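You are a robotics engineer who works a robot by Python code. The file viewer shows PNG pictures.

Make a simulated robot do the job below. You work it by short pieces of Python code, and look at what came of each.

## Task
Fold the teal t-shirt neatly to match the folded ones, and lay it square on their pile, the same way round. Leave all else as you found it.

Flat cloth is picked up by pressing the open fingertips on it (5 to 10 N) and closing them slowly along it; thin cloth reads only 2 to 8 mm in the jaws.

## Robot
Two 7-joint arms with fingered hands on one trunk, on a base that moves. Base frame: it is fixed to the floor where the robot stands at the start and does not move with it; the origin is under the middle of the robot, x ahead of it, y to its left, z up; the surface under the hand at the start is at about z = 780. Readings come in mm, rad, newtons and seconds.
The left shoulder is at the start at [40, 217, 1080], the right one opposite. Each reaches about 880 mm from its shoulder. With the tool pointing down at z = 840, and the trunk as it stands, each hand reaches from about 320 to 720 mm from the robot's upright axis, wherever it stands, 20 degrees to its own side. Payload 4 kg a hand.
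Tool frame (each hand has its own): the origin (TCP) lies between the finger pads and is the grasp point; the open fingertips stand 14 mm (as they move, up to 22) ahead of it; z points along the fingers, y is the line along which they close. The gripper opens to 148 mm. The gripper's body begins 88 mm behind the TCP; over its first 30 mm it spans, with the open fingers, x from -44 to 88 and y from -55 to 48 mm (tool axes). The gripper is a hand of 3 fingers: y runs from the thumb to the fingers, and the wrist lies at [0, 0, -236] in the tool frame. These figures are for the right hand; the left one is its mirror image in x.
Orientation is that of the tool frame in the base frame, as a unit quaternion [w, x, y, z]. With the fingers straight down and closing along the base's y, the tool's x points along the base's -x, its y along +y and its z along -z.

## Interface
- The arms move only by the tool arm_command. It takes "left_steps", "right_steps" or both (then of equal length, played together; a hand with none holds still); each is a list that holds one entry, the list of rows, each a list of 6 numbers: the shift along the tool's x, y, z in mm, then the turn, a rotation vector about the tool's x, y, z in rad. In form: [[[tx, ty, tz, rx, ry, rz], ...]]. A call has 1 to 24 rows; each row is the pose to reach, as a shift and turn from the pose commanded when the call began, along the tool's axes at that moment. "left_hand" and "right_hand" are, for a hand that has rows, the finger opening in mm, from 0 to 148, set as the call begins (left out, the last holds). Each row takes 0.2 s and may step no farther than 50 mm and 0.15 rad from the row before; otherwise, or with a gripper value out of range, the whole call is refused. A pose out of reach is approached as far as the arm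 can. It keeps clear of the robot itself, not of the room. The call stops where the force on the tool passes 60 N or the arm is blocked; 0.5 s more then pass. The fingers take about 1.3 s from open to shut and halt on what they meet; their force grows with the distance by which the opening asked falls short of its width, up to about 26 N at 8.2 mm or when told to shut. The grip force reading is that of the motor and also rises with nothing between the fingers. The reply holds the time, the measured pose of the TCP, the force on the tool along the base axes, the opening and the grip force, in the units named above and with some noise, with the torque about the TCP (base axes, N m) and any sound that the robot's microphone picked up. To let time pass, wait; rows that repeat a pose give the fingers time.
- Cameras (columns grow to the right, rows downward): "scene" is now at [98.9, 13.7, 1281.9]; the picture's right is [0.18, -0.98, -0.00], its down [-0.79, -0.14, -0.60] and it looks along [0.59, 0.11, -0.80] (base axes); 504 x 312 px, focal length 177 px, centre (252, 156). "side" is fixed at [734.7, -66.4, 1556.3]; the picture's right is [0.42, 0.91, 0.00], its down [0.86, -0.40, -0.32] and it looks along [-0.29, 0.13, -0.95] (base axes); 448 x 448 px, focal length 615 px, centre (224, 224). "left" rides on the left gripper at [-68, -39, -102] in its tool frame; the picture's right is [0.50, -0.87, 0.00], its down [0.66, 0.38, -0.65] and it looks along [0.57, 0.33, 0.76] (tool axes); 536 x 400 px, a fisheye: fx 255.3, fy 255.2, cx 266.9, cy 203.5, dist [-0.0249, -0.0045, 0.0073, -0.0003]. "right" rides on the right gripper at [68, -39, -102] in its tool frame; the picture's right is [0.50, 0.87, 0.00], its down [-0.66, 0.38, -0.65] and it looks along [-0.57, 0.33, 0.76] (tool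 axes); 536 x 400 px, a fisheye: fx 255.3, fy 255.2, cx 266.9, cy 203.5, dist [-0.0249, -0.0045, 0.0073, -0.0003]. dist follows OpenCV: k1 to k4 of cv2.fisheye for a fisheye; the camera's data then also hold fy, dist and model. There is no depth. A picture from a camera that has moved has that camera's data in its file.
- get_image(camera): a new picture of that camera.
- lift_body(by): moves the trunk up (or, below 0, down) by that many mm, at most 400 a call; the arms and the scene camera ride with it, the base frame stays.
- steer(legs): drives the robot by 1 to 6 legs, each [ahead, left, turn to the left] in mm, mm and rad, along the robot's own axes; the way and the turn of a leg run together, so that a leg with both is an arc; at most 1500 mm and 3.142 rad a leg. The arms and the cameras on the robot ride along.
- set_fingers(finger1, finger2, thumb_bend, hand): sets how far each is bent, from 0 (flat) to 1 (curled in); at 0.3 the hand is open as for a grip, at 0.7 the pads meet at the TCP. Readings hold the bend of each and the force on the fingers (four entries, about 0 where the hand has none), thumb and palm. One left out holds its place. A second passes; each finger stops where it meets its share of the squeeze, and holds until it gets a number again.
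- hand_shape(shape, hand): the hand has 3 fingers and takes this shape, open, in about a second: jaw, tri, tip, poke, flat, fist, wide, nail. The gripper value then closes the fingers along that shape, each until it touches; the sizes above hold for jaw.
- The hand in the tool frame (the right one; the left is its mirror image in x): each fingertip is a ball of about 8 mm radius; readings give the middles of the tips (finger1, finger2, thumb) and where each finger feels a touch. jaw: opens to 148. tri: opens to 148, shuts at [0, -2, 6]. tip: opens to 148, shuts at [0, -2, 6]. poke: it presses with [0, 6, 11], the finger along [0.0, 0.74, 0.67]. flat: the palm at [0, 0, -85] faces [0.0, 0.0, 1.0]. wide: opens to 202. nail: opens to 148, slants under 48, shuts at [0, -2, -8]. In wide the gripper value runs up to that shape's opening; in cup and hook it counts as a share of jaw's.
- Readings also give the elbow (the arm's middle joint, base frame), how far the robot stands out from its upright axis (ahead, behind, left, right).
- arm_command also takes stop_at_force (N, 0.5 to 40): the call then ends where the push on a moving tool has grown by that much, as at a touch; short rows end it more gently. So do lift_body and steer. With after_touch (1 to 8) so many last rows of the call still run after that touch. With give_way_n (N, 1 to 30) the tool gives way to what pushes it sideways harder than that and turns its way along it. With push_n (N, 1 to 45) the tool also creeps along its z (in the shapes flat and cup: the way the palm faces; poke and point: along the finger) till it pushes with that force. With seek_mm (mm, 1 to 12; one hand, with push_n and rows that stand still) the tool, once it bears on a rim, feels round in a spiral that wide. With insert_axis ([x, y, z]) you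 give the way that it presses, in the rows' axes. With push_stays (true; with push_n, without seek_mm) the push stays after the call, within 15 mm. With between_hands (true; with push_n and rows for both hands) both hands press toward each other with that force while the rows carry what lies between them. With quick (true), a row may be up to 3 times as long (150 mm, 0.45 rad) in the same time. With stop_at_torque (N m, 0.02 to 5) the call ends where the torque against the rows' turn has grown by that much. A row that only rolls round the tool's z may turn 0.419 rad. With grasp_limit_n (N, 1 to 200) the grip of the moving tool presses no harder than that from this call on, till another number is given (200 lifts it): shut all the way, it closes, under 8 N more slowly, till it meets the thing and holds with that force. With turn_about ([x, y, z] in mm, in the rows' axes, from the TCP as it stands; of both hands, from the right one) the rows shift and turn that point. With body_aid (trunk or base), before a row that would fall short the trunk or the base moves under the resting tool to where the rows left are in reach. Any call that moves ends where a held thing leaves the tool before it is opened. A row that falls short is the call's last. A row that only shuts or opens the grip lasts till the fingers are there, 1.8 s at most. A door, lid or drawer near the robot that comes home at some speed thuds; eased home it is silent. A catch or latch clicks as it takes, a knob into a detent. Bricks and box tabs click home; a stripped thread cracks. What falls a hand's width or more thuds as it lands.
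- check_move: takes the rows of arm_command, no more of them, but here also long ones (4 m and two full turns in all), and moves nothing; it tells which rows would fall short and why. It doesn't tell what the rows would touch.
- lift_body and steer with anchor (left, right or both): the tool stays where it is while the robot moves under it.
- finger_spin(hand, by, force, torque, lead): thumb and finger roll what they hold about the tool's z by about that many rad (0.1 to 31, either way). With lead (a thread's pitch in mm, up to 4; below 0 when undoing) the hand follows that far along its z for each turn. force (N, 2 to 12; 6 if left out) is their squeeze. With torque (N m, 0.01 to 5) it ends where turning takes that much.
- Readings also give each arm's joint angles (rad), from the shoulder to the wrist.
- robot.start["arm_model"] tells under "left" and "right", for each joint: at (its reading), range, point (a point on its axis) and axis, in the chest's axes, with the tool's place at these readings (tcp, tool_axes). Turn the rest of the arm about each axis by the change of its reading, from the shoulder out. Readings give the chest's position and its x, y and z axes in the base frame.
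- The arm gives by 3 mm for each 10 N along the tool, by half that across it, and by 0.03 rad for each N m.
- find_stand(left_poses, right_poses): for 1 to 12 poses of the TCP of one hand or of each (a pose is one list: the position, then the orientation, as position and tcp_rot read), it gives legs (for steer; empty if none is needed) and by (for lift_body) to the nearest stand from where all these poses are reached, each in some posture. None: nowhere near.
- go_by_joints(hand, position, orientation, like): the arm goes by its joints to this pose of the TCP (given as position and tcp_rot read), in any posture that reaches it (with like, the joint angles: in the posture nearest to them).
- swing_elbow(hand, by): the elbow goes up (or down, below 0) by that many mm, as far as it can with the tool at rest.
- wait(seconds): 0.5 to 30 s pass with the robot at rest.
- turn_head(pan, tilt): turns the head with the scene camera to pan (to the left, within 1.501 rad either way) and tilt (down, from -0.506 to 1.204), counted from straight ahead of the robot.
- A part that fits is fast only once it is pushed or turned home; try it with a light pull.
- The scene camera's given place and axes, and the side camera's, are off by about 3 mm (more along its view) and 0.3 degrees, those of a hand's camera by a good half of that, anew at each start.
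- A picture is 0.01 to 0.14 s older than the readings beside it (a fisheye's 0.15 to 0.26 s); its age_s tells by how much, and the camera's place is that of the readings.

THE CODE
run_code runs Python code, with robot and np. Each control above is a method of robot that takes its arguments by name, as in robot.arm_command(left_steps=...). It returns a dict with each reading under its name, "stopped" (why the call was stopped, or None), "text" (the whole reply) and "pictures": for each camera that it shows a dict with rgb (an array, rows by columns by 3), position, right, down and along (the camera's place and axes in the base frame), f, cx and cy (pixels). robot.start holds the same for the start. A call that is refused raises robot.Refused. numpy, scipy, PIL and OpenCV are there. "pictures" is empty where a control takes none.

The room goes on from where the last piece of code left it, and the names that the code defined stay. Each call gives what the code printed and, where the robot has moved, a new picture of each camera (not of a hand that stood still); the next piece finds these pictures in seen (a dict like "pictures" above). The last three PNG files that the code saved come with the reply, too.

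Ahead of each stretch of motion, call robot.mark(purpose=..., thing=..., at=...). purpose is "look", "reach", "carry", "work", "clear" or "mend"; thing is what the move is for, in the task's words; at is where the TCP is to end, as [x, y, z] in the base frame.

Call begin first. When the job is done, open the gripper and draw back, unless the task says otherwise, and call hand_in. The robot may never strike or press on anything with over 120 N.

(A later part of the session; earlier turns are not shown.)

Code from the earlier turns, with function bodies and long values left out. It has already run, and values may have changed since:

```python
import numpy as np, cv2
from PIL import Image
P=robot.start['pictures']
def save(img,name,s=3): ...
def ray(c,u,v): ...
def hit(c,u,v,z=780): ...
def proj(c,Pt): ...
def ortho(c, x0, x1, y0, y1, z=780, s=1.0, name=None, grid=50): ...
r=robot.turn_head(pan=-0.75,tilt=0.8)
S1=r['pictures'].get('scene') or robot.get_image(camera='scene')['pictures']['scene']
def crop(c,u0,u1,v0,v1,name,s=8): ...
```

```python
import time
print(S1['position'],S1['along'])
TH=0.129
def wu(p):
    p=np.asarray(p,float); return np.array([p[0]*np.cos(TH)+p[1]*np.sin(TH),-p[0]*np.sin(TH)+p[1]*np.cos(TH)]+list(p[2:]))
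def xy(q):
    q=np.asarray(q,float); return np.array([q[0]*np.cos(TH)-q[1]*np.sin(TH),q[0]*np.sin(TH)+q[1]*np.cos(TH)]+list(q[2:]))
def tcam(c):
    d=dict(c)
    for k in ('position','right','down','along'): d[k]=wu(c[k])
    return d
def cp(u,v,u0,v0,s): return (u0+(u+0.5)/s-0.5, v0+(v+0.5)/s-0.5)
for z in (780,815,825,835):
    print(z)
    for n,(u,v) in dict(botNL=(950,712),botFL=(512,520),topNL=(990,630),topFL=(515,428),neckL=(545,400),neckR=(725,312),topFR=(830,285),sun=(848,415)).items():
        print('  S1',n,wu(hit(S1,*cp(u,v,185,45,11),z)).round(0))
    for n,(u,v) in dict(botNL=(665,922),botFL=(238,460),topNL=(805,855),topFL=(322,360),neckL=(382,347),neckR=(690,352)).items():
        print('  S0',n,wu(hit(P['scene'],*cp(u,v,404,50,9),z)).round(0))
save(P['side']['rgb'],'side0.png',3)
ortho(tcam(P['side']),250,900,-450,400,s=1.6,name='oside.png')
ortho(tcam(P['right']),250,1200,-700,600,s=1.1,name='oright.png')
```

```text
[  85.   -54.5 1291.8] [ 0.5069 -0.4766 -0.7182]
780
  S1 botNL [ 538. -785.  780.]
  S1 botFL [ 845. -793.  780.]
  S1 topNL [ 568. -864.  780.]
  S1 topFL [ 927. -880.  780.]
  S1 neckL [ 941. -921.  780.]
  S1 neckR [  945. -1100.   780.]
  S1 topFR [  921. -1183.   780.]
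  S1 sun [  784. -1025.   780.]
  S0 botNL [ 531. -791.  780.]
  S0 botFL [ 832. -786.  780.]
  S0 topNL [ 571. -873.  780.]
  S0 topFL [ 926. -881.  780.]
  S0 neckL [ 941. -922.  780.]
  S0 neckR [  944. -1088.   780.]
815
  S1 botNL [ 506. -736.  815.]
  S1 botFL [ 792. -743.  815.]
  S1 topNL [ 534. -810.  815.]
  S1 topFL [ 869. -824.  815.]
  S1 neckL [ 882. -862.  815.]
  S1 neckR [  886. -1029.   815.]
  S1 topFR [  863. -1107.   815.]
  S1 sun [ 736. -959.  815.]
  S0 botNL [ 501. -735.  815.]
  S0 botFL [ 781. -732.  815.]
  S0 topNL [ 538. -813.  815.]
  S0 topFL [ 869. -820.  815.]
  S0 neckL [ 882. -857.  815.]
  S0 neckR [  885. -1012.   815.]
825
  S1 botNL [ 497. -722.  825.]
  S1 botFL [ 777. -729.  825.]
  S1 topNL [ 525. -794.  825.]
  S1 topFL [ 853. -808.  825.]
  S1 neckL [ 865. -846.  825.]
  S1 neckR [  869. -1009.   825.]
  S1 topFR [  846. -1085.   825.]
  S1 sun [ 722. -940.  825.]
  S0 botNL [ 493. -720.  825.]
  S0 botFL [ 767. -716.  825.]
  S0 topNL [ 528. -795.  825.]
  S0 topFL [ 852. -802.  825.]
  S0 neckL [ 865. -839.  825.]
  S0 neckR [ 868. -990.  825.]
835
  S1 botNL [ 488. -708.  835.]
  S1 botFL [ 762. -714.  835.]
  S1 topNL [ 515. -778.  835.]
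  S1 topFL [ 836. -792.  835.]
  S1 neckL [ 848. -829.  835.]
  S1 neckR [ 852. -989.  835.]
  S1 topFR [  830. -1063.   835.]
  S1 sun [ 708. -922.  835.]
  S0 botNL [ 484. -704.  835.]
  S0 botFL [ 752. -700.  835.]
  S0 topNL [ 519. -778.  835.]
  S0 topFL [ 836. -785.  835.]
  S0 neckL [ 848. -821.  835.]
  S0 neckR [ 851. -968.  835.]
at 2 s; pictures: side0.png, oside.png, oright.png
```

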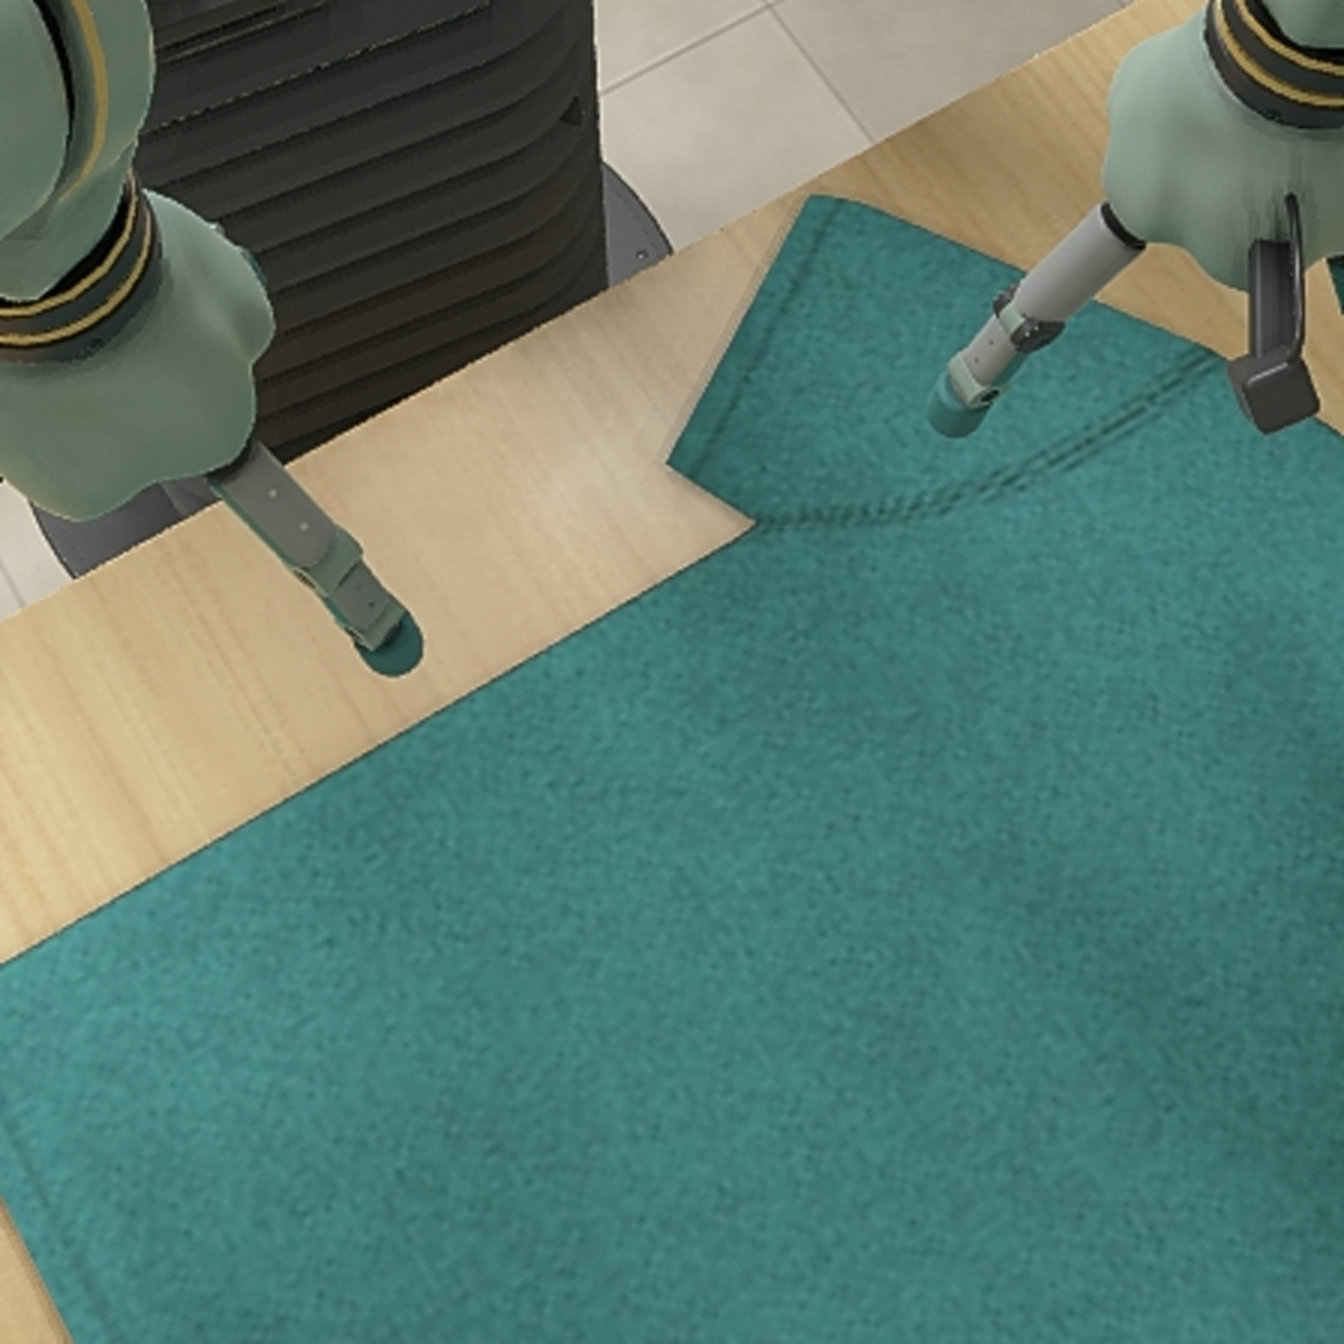

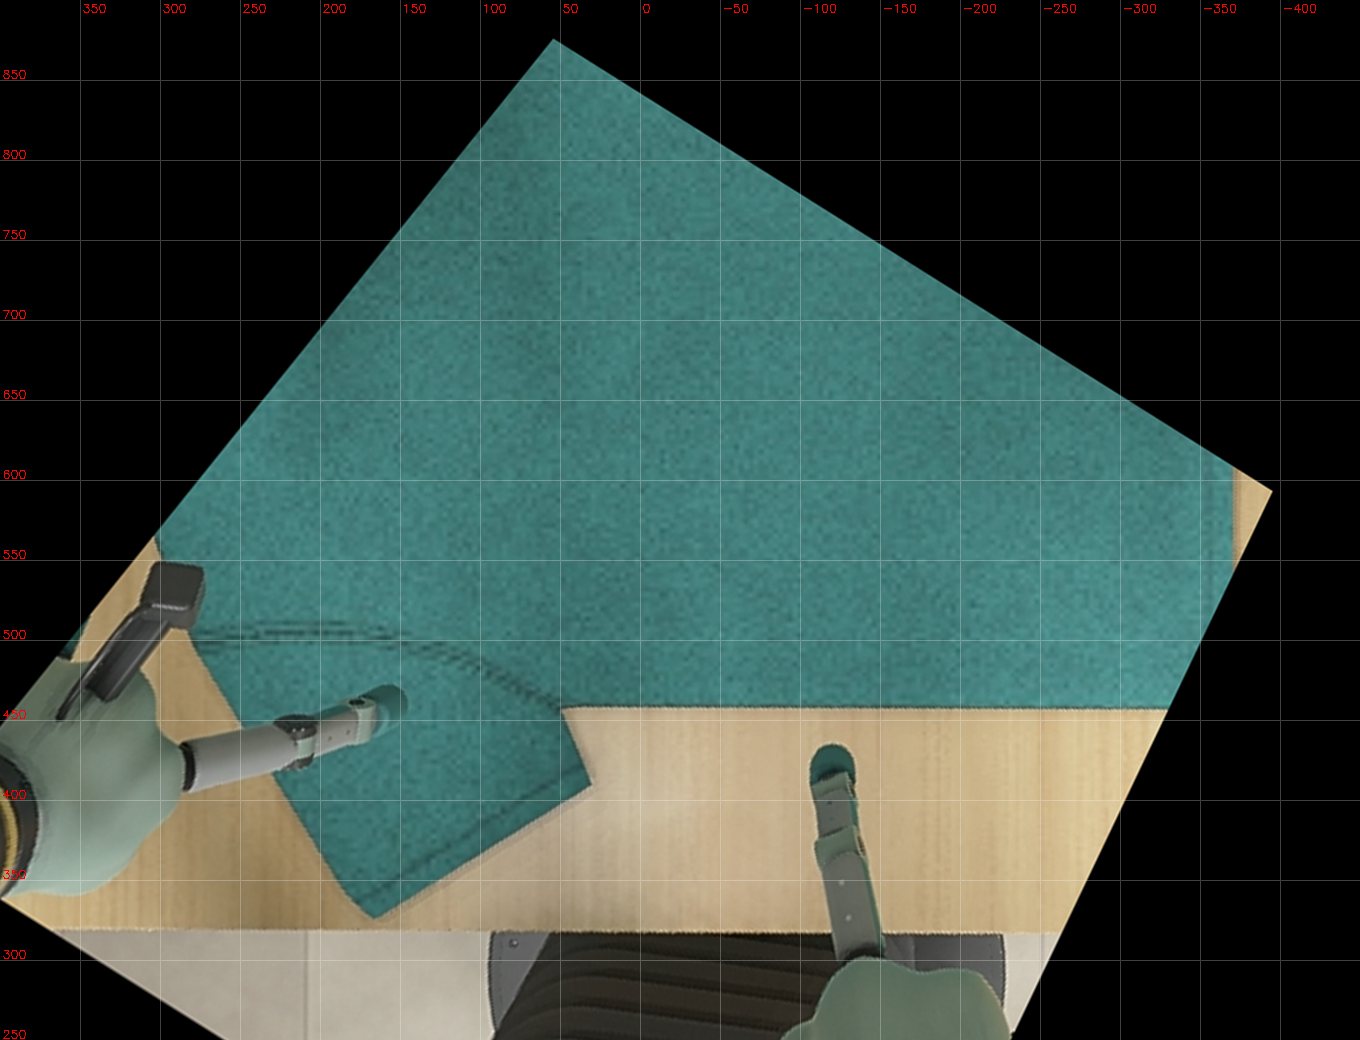

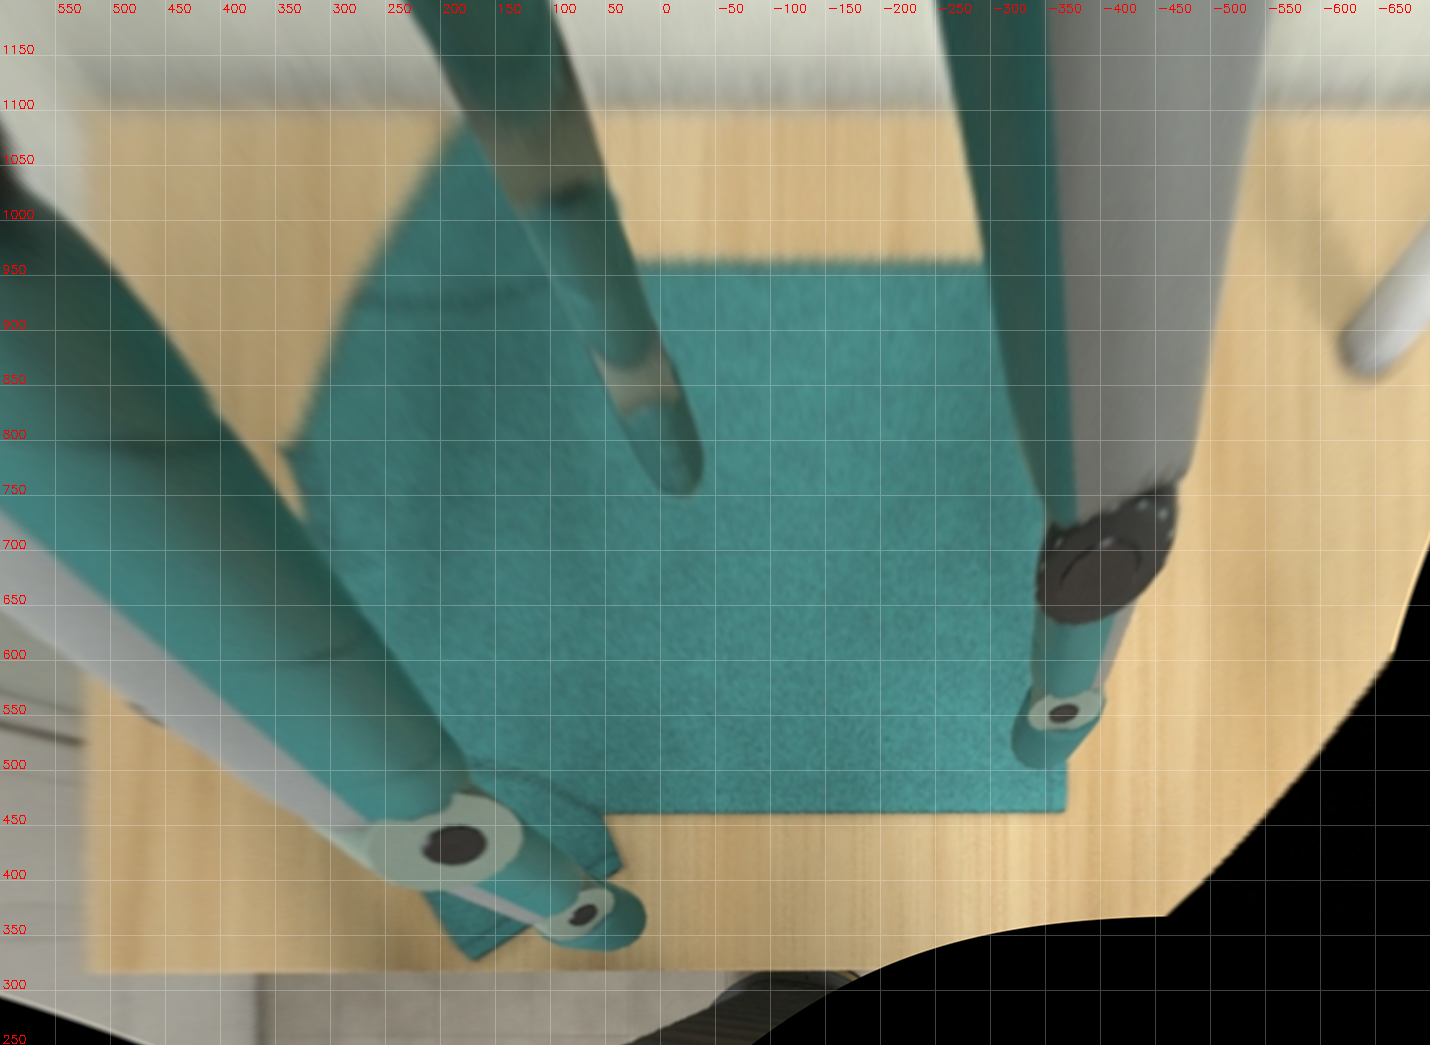

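```python
from scipy.spatial.transform import Rotation as Rot, Slerp
from scipy.optimize import least_squares
AM=robot.start['arm_model']
def fk(side,q,full=False):
    m=AM[side]; R=np.eye(3); t=np.zeros(3); pts=[];axs=[]
    for i in range(7):
        a=np.array(m['axis'][i]);a=a/np.linalg.norm(a);p=np.array(m['point'][i])
        pts.append(R@p+t);axs.append(R@a)
        Ri=Rot.from_rotvec(a*(q[i]-m['at'][i])).as_matrix()
        t=R@(p-Ri@p)+t; R=R@Ri
    pos=R@np.array(m['tcp'])+t; Rt=R@np.array(m['tool_axes']).T
    return (pos,Rt,np.array(pts),np.array(axs)) if full else (pos,Rt)
def ik(side,pos,Rt,q0,it=80):
    rg=np.array(AM[side]['range']); q=np.array(q0,float)
    for _ in range(it):
        p,R,pts,axs=fk(side,q,True)
        e=np.r_[(pos-p)/300,Rot.from_matrix(Rt@R.T).as_rotvec()]
        if np.linalg.norm(e)<1e-3: break
        J=np.vstack([np.cross(axs,p-pts).T/300,axs.T])
        dq=J.T@np.linalg.solve(J@J.T+0.003*np.eye(6),e)
        lim=((q+dq)<rg[:,0]+0.03)|((q+dq)>rg[:,1]-0.03)
        if lim.any():
            J[:,lim]=0; dq=J.T@np.linalg.solve(J@J.T+0.003*np.eye(6),e)
        dq*=min(1,0.25/np.abs(dq).max()) if np.abs(dq).max()>0 else 1
        q=np.clip(q+dq,rg[:,0]+0.03,rg[:,1]-0.03)
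    p,R=fk(side,q)
    return q,np.linalg.norm(pos-p),np.linalg.norm(Rot.from_matrix(Rt@R.T).as_rotvec())
R0=np.array([[-1,0,0],[0,1,0],[0,0,-1.]])
def Rz(a): return Rot.from_rotvec([0,0,a]).as_matrix()
def Ry(a): return Rot.from_rotvec([0,a,0]).as_matrix()
def Rx(a): return Rot.from_rotvec([a,0,0]).as_matrix()
# pitch>0: fingers point ahead ; roll>0: fingers point left
def ori(yaw,pitch=0,roll=0): return Rx(np.radians(roll))@Ry(-np.radians(pitch))@Rz(np.radians(yaw))@R0
for chest in (1080,1000):
  for pitch in (-60,-45,-30,0,20,40,60):
    ok=[]
    q=AM['right']['at']
    for yw in (20,45,70,90): q,_,_=ik('right',np.array([450,-250,-200.]),ori(yw,pitch*yw/90),q)
    qs=q
    for rng in (range(450,1000,10),range(440,100,-10)):
        q=qs
        for x in rng:
            q,e,a=ik('right',np.array([x,-250,795-chest]),ori(90,pitch),q)
            if e<2 and a<0.02: ok.append(x)
    print(chest,pitch,(min(ok),max(ok)) if ok else None)
ortho(tcam(S1),400,1000,-1250,-550,z=828,s=1.8,name='opile.png')
```

```text
1080 -60 (110, 440)
1080 -45 (120, 500)
1080 -30 (180, 560)
1080 0 (310, 680)
1080 20 (390, 760)
1080 40 (560, 820)
1080 60 (810, 860)
1000 -60 (110, 430)
1000 -45 (150, 500)
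1000 -30 (200, 560)
1000 0 (310, 680)
1000 20 (400, 760)
1000 40 (470, 830)
1000 60 (770, 880)
at 2 s; pictures: opile.png
```

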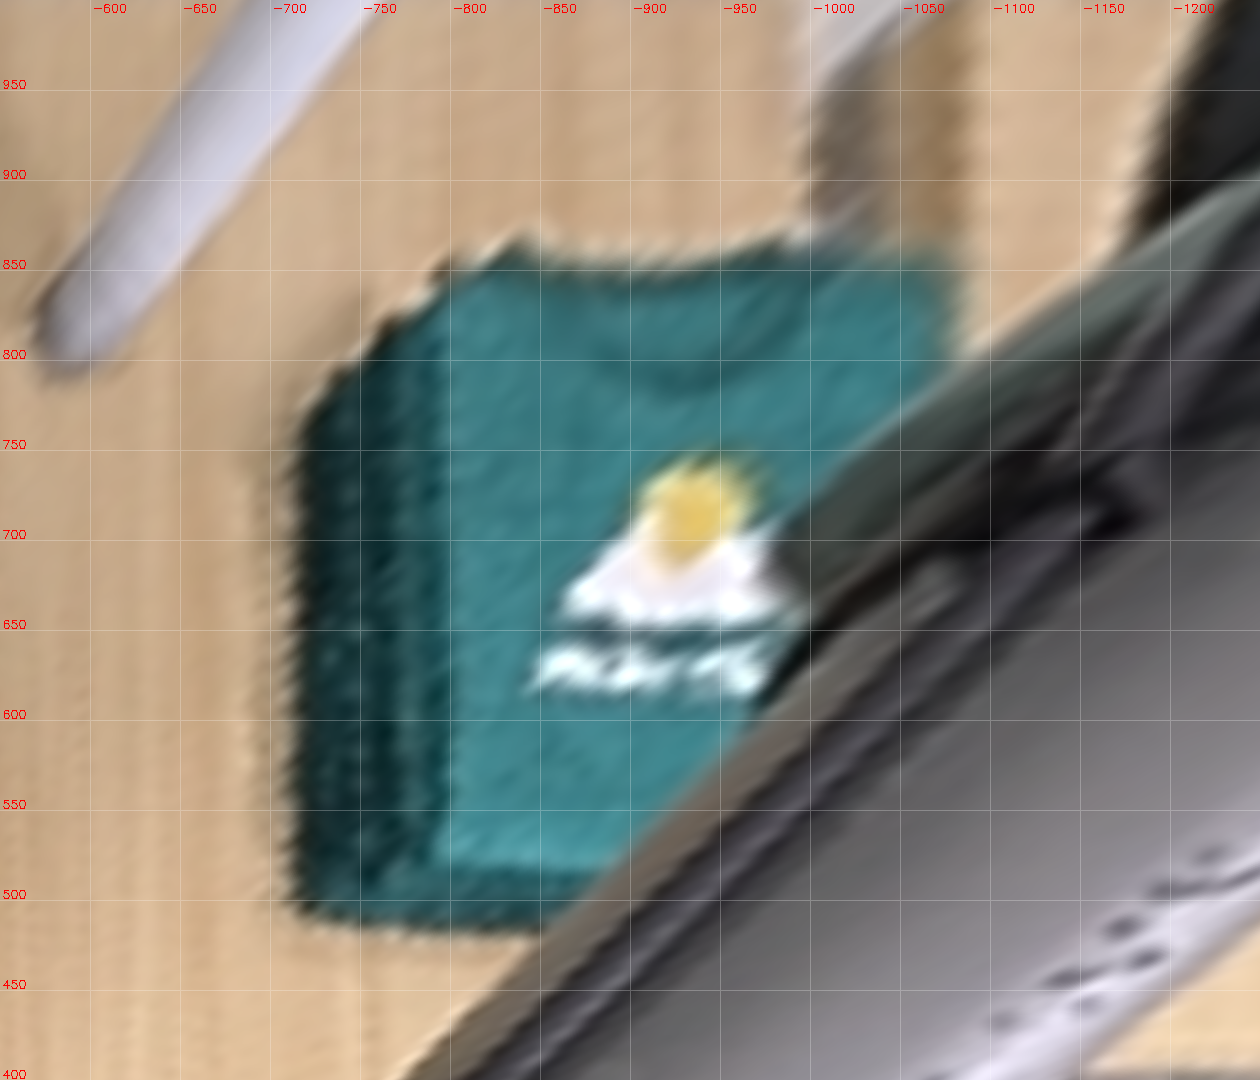

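```python
def tri(obs):
    A=np.zeros((3,3));b=np.zeros(3)
    for c,u,v in obs:
        d=ray(c,u,v);d/=np.linalg.norm(d);M=np.eye(3)-np.outer(d,d);A+=M;b+=M@np.array(c['position'])
    X=np.linalg.solve(A,b)
    return X.round(1),[ (proj(c,X)-[u,v]).round(1) for c,u,v in obs]
for a,b in (((940,633),(680,676)),((1005,664),(750,680))):
    print(tri([(P['scene'],*cp(*a,0,0,3)),(S1,*cp(*b,0,0,3))]))
def bright(c,name,s=3,g=0.55):
    im=(255*(np.asarray(c['rgb'])/255.)**g).astype(np.uint8); save(im,name,s)
bright(P['left'],'l0.png',2.6); bright(P['right'],'r0.png',2.6)
```

```text
(array([ 382.9, -185.1,  573.9]), [array([-0. ,  1.8]), array([-1.1, -1.3])])
(array([ 240.3, -166.4,  850.8]), [array([4.7, 9.2]), array([-7.8, -3.2])])
at 2 s; pictures: l0.png, r0.png
```

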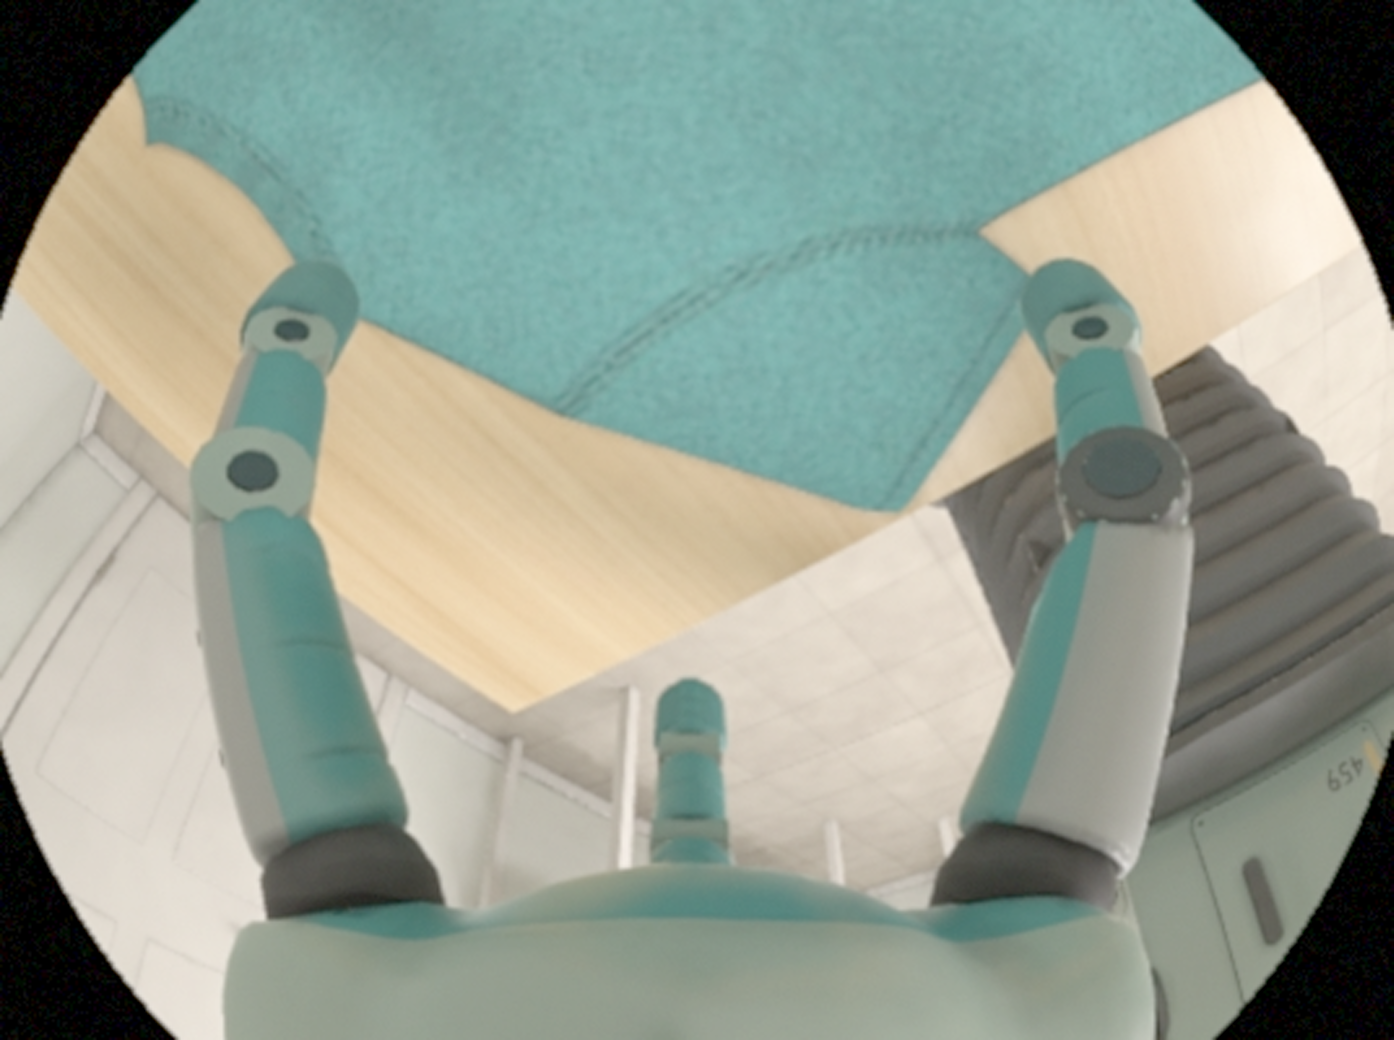

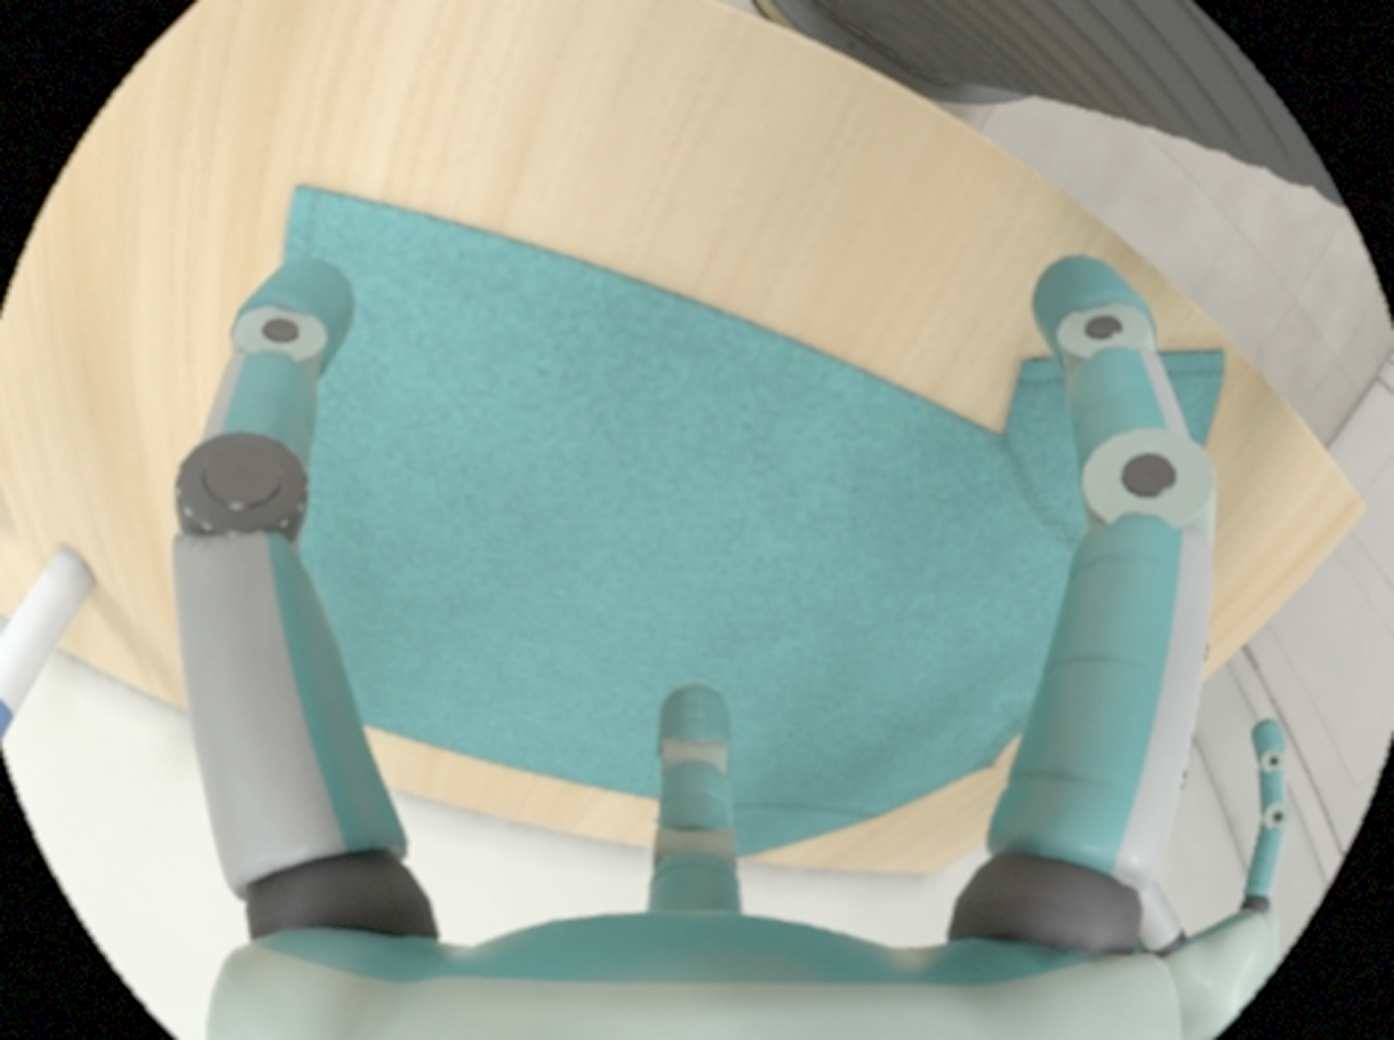

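```python
def outline(c,cols,v0,v1):
    im=np.asarray(c['rgb']).astype(float).mean(2); out=[]
    for u in cols:
        col=im[v0:v1,u]; idx=np.where((col[:-3]<55)&(col[1:-2]<55)&(col[2:-1]<55)&(col[3:]<55))[0]
        if len(idx): out.append((u,v0+idx[0]-0.5))
    return out
o0=outline(P['scene'],range(168,370,2),190,300); o1=outline(S1,range(115,268,2),218,311)
cv=np.full((1000,1000,3),255,np.uint8)
def pp(p): return (int(500-p[1]*1.5),int(700-p[0]*1.5))
for g in range(-300,450,50):
    cv2.line(cv,pp((g,-400)),pp((g,400)),(220,220,220));cv2.line(cv,pp((-200,g)),pp((500,g)),(220,220,220)); cv2.putText(cv,str(g),pp((g,320)),0,0.4,(0,0,0))
for h in (780,860,940,1020):
    for u,v in o0: cv2.circle(cv,pp(hit(P['scene'],u,v,h)),1,(255,0,0),-1)
    for u,v in o1: cv2.circle(cv,pp(hit(S1,u,v,h)),1,(0,0,255),-1)
def tl(c,u,v,s,col):
    d=ray(c,*cp(u,v,0,0,s)); p=np.array(c['position']); d=d/np.hypot(d[0],d[1]); cv2.line(cv,pp(p),pp(p+900*d),col,1); print(p,d.round(2))
for u,v in ((1215,350),(1340,470),(1380,510),(945,510),(1010,660)): tl(P['left'],u,v,2.6,(0,160,0))
for u,v in ((1040,98),(1200,150),(1320,190)): tl(P['right'],u,v,2.6,(200,0,200))
for u,v in ((593,5),(600,150),(607,280)): tl(P['side'],u,v,3,(255,140,0))
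Image.fromarray(cv).save('plan.png')
```

```text
[ 572.5  192.  1075.6] [-0.76 -0.65 -0.88]
[ 572.5  192.  1075.6] [-0.76 -0.65 -0.52]
[ 572.5  192.  1075.6] [-0.75 -0.66 -0.42]
[ 572.5  192.  1075.6] [-1.   -0.04 -1.04]
[ 572.5  192.  1075.6] [-1.   -0.05 -0.63]
[ 373.3 -145.6 1093.1] [-0.52  0.85 -1.87]
[ 373.3 -145.6 1093.1] [-0.51  0.86 -1.13]
[ 373.3 -145.6 1093.1] [-0.53  0.85 -0.79]
[ 734.7  -66.4 1556.3] [-0.93  0.36 -1.25]
[ 734.7  -66.4 1556.3] [-0.93  0.36 -1.45]
[ 734.7  -66.4 1556.3] [-0.93  0.36 -1.68]
at 2 s; pictures: plan.png
```

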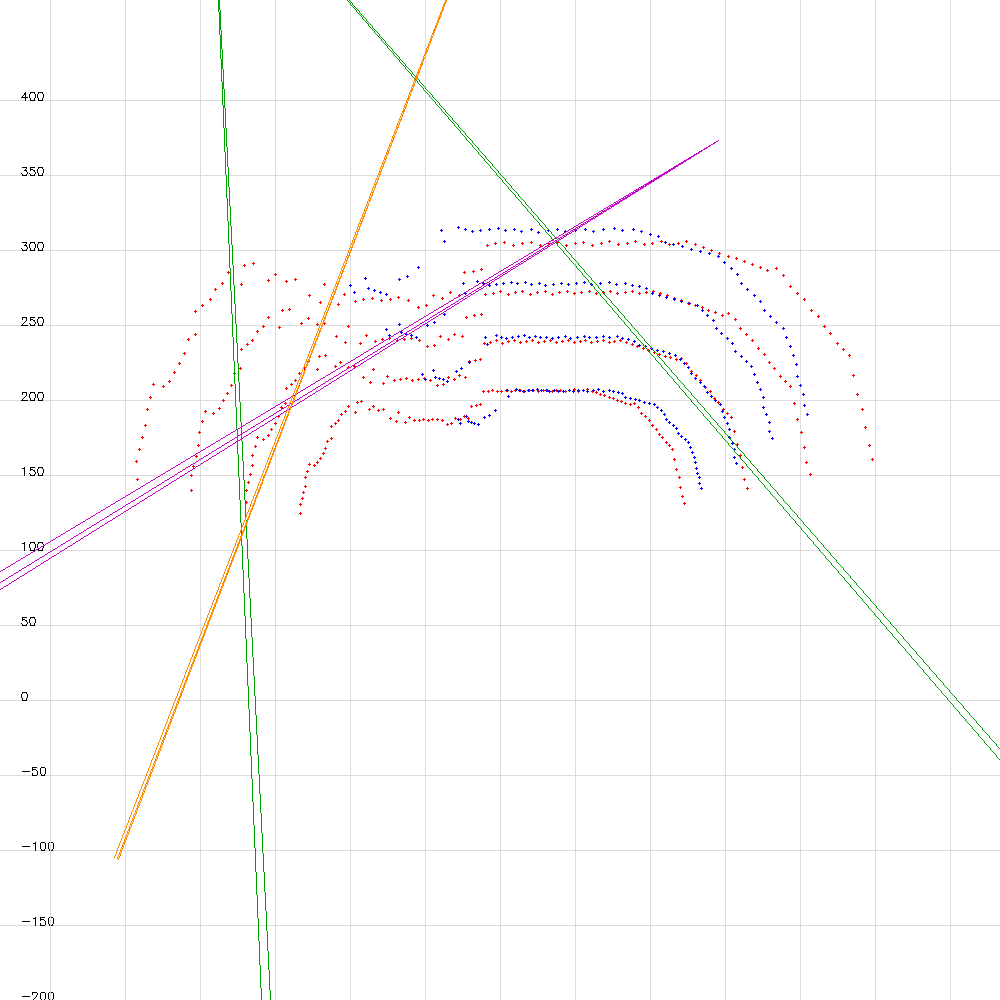

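```python
ST={'r':r}
def upd(r):
    ST['r']=r; return r
def Rq(q): return Rot.from_quat([q[1],q[2],q[3],q[0]]).as_matrix()
def pose(side):   # in table frame
    r=ST['r']; return wu(r[side+'_position']),Rz(-TH)@Rq(r[side+'_tcp_rot'])
def base():
    x,y,h=ST['r']['robot x, y, heading']; return np.r_[wu([x,y]),h-TH]
def brief(r=None):
    r=r or ST['r']
    print('t',r['clock'],'stopped',r['stopped'],'base',base().round(3),'chest z',r['chest position'][2])
    for s in ('left','right'):
        p,R=pose(s)
        print(' ',s,p.round(1),'zax',R[:,2].round(2),'F',r[s+'_contact_force'],'w',r[s+'_grip_width'],'g',r[s+'_finger_force'],'ff',r[s+'_finger forces'],'q',np.round(r[s+'_joint angles'],2))
    extra=[l for l in r['text'].split('\n') if not l.startswith(('left_','right_','clock','trunk travel','robot x','stands out','chest','head pan'))]
    if extra: print('  >>',extra)
def leg(frm,to):
    d=np.array(to[:2])-np.array(frm[:2]); a=to[2]-frm[2]
    v=Rz(-(frm[2]+a/2))[:2,:2]@d/np.sinc(a/2/np.pi)
    return [float(v[0]),float(v[1]),float(a)]
def mark(purpose,thing,p): robot.mark(purpose=purpose,thing=thing,at=[float(round(v,1)) for v in xy(p)])
def pic(cam): return robot.get_image(camera=cam)['pictures'][cam]
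mark('reach','teal t-shirt',[358,158,800])
upd(robot.turn_head(pan=-0.15,tilt=0.8))
upd(robot.steer(legs=[leg(base(),[-165,-95,0])])); brief()
S2=pic('scene')
save(S2['rgb'],'s.png',3)
ortho(tcam(S2),250,1150,-1150,560,z=783,s=0.9,name='o.png')
```

```text
t 5.4 stopped None base [-1.73404e+02 -9.37720e+01 -6.00000e-03] chest z 1080.2
  left [336.9 136.9 974.8] zax [-0. -0. -1.] F [0.5, -0.2, -1.2] w 147.9 g 0.0 ff [0.0, 0.0, 0.0, 0.0, 0.1, 0.0] q [ 1.88  0.73 -1.62  1.67 -2.05  2.11 -1.34]
  right [ 269.8 -199.4  991.3] zax [-0.  0. -1.] F [0.3, 0.5, -0.2] w 148.0 g 0.0 ff [0.0, 0.1, 0.1, 0.0, 0.0, 0.0] q [ 1.97  0.52 -1.63  1.87 -1.84  1.96  2.28]
at 5 s; pictures: scene, right, left, side, s.png, o.png
```

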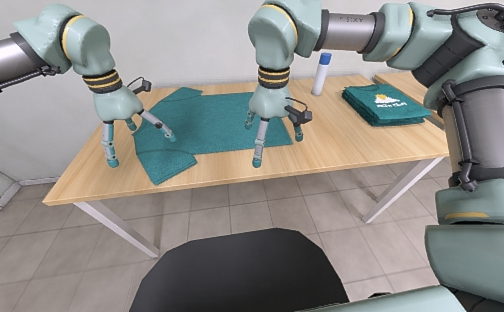

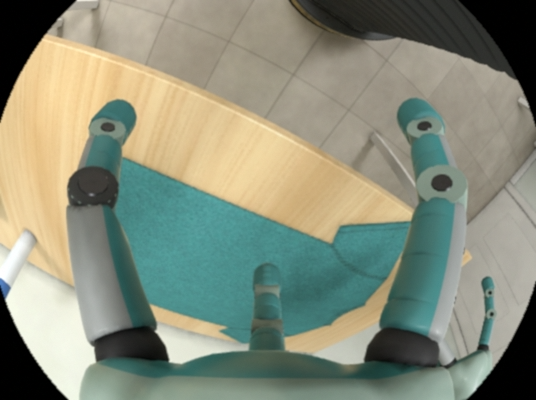

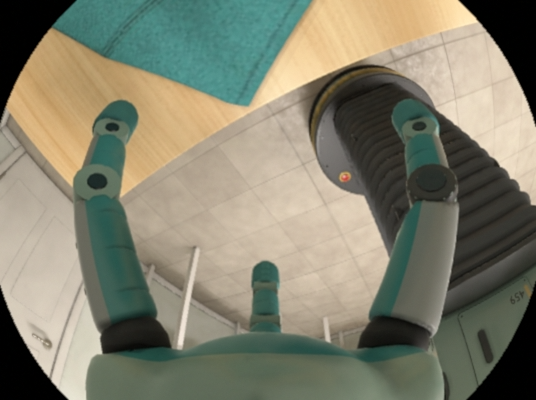

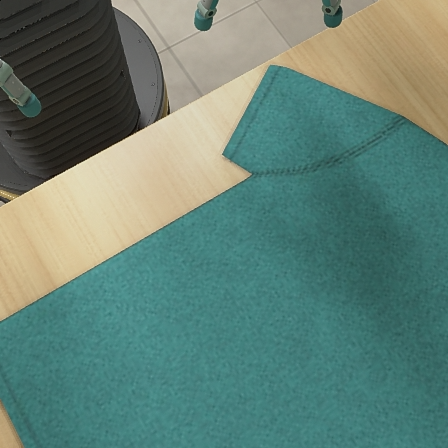

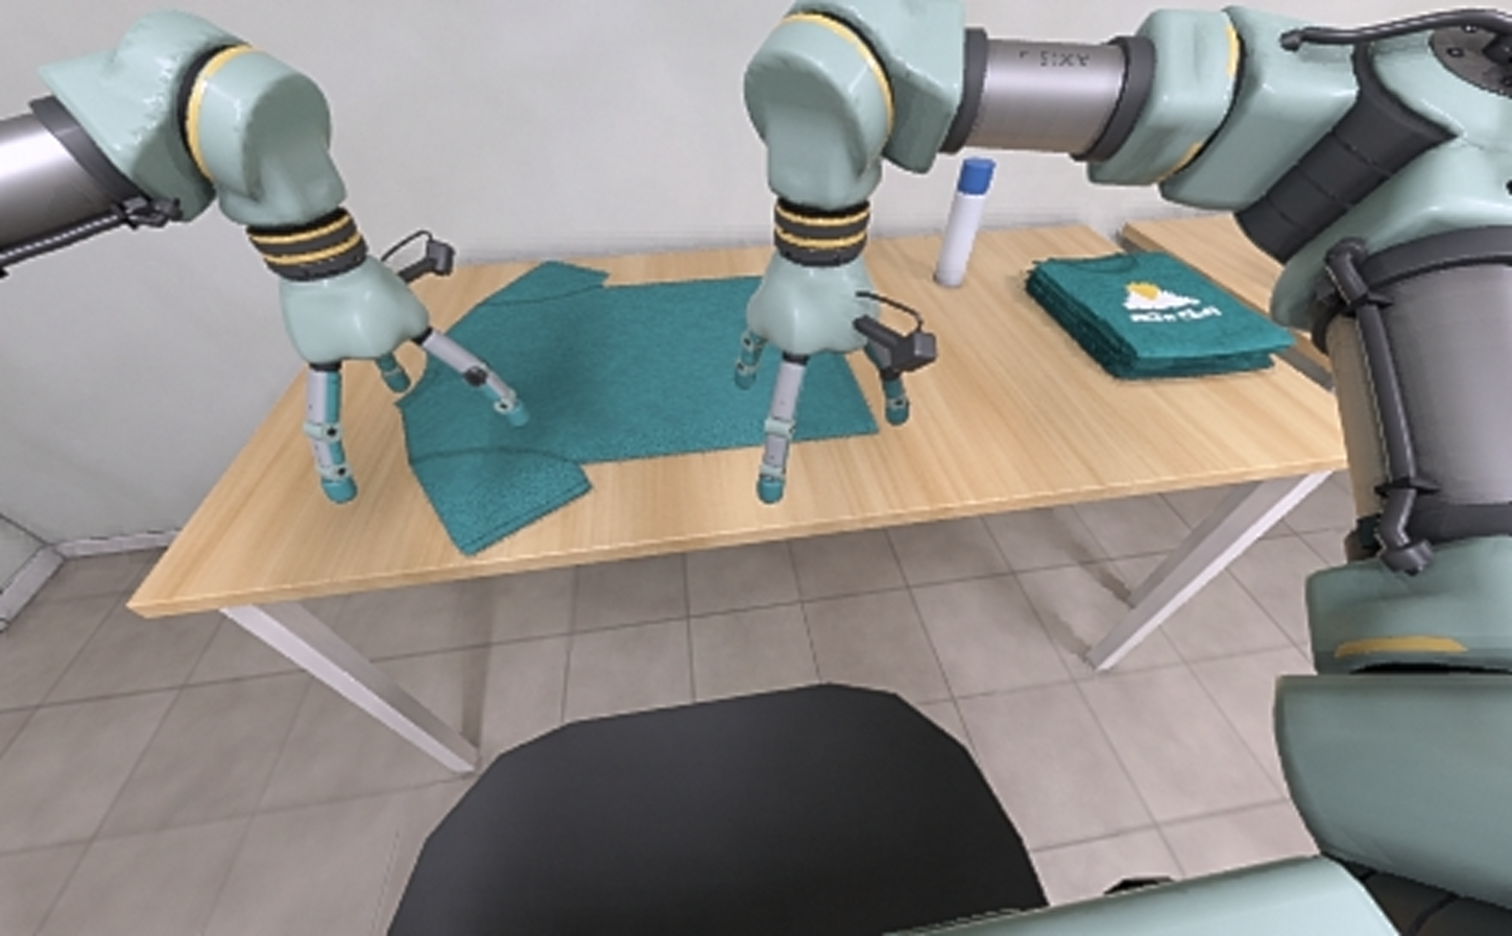

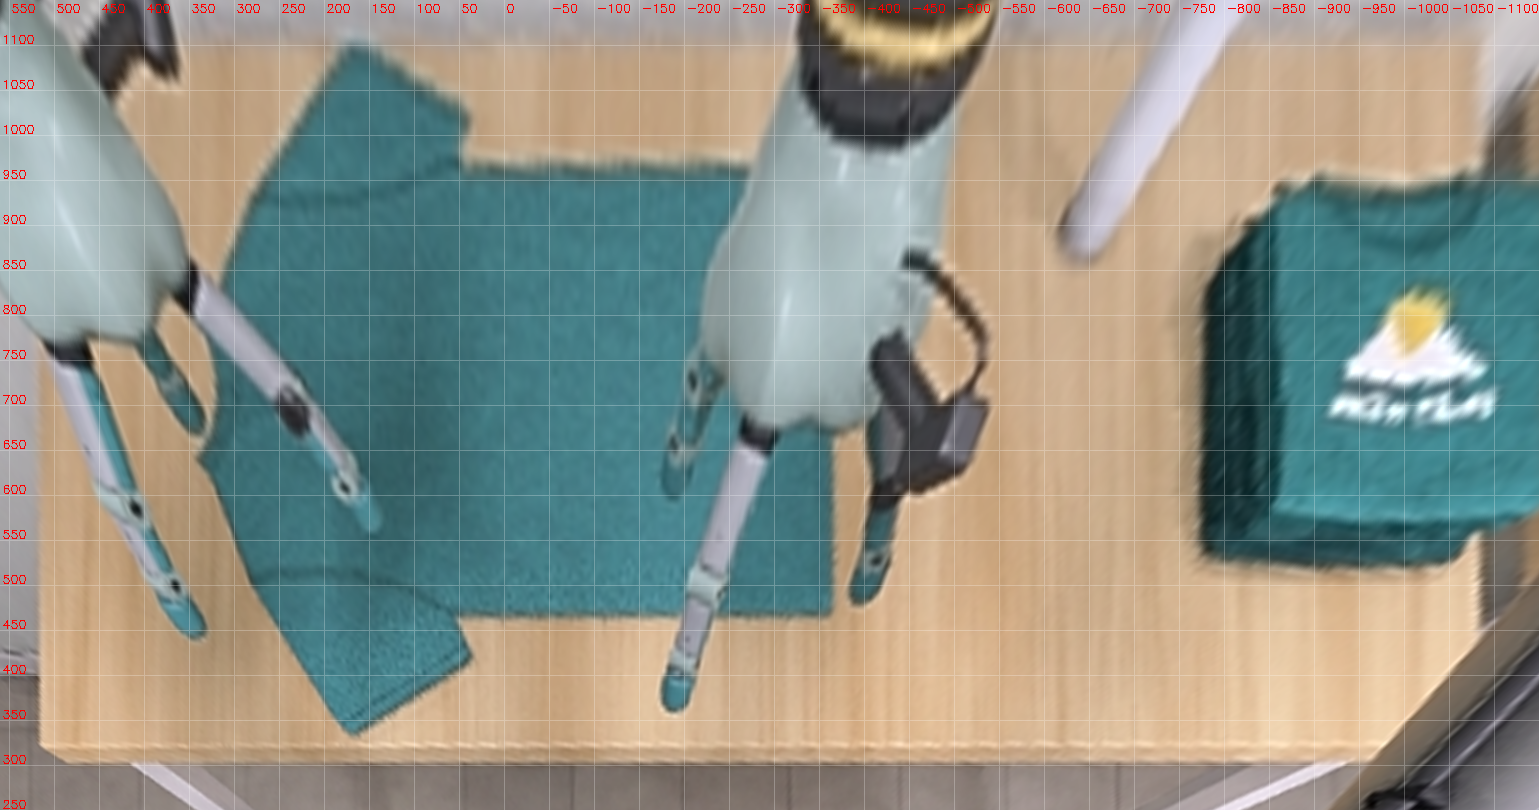

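```python
def avgpic(cam,n=5):
    cs=[pic(cam) for _ in range(n)]; c=dict(cs[-1]); c['rgb']=np.mean([np.asarray(k['rgb'],float) for k in cs],0).round().astype(np.uint8); return c
S2=avgpic('scene',6)
def sun(c,box):
    u0,u1,v0,v1=box; im=np.asarray(c['rgb'],float)[v0:v1,u0:u1]
    wgt=np.clip(im[...,0]-im[...,2]-40,0,None)*(im[...,0]>170)
    V,U=np.mgrid[v0:v1,u0:u1]; return (U*wgt).sum()/wgt.sum(),(V*wgt).sum()/wgt.sum()
a=sun(P['scene'],(483,504,103,120));b=sun(S1,(256,268,79,87));c_=sun(S2,(372,390,91,103))
print(a,b,c_)
X,res=tri([(P['scene'],*a),(S1,*b),(S2,*c_)]);print(wu(X),res)
crop(S2,335,445,70,135,'c.png',13)
ortho(tcam(S2),420,950,-1200,-650,z=828,s=2.0,name='o.png')
```

```text
(np.float64(495.3865010622651), np.float64(110.44304624938715)) (np.float64(262.24), np.float64(82.454)) (np.float64(381.3657458563536), np.float64(96.48066298342542))
[ 695.24355472 -911.30992512  840.        ] [array([ 0.1, -0.2]), array([0.1, 0.1]), array([-0., -0.])]
at 5 s; pictures: c.png, o.png
```

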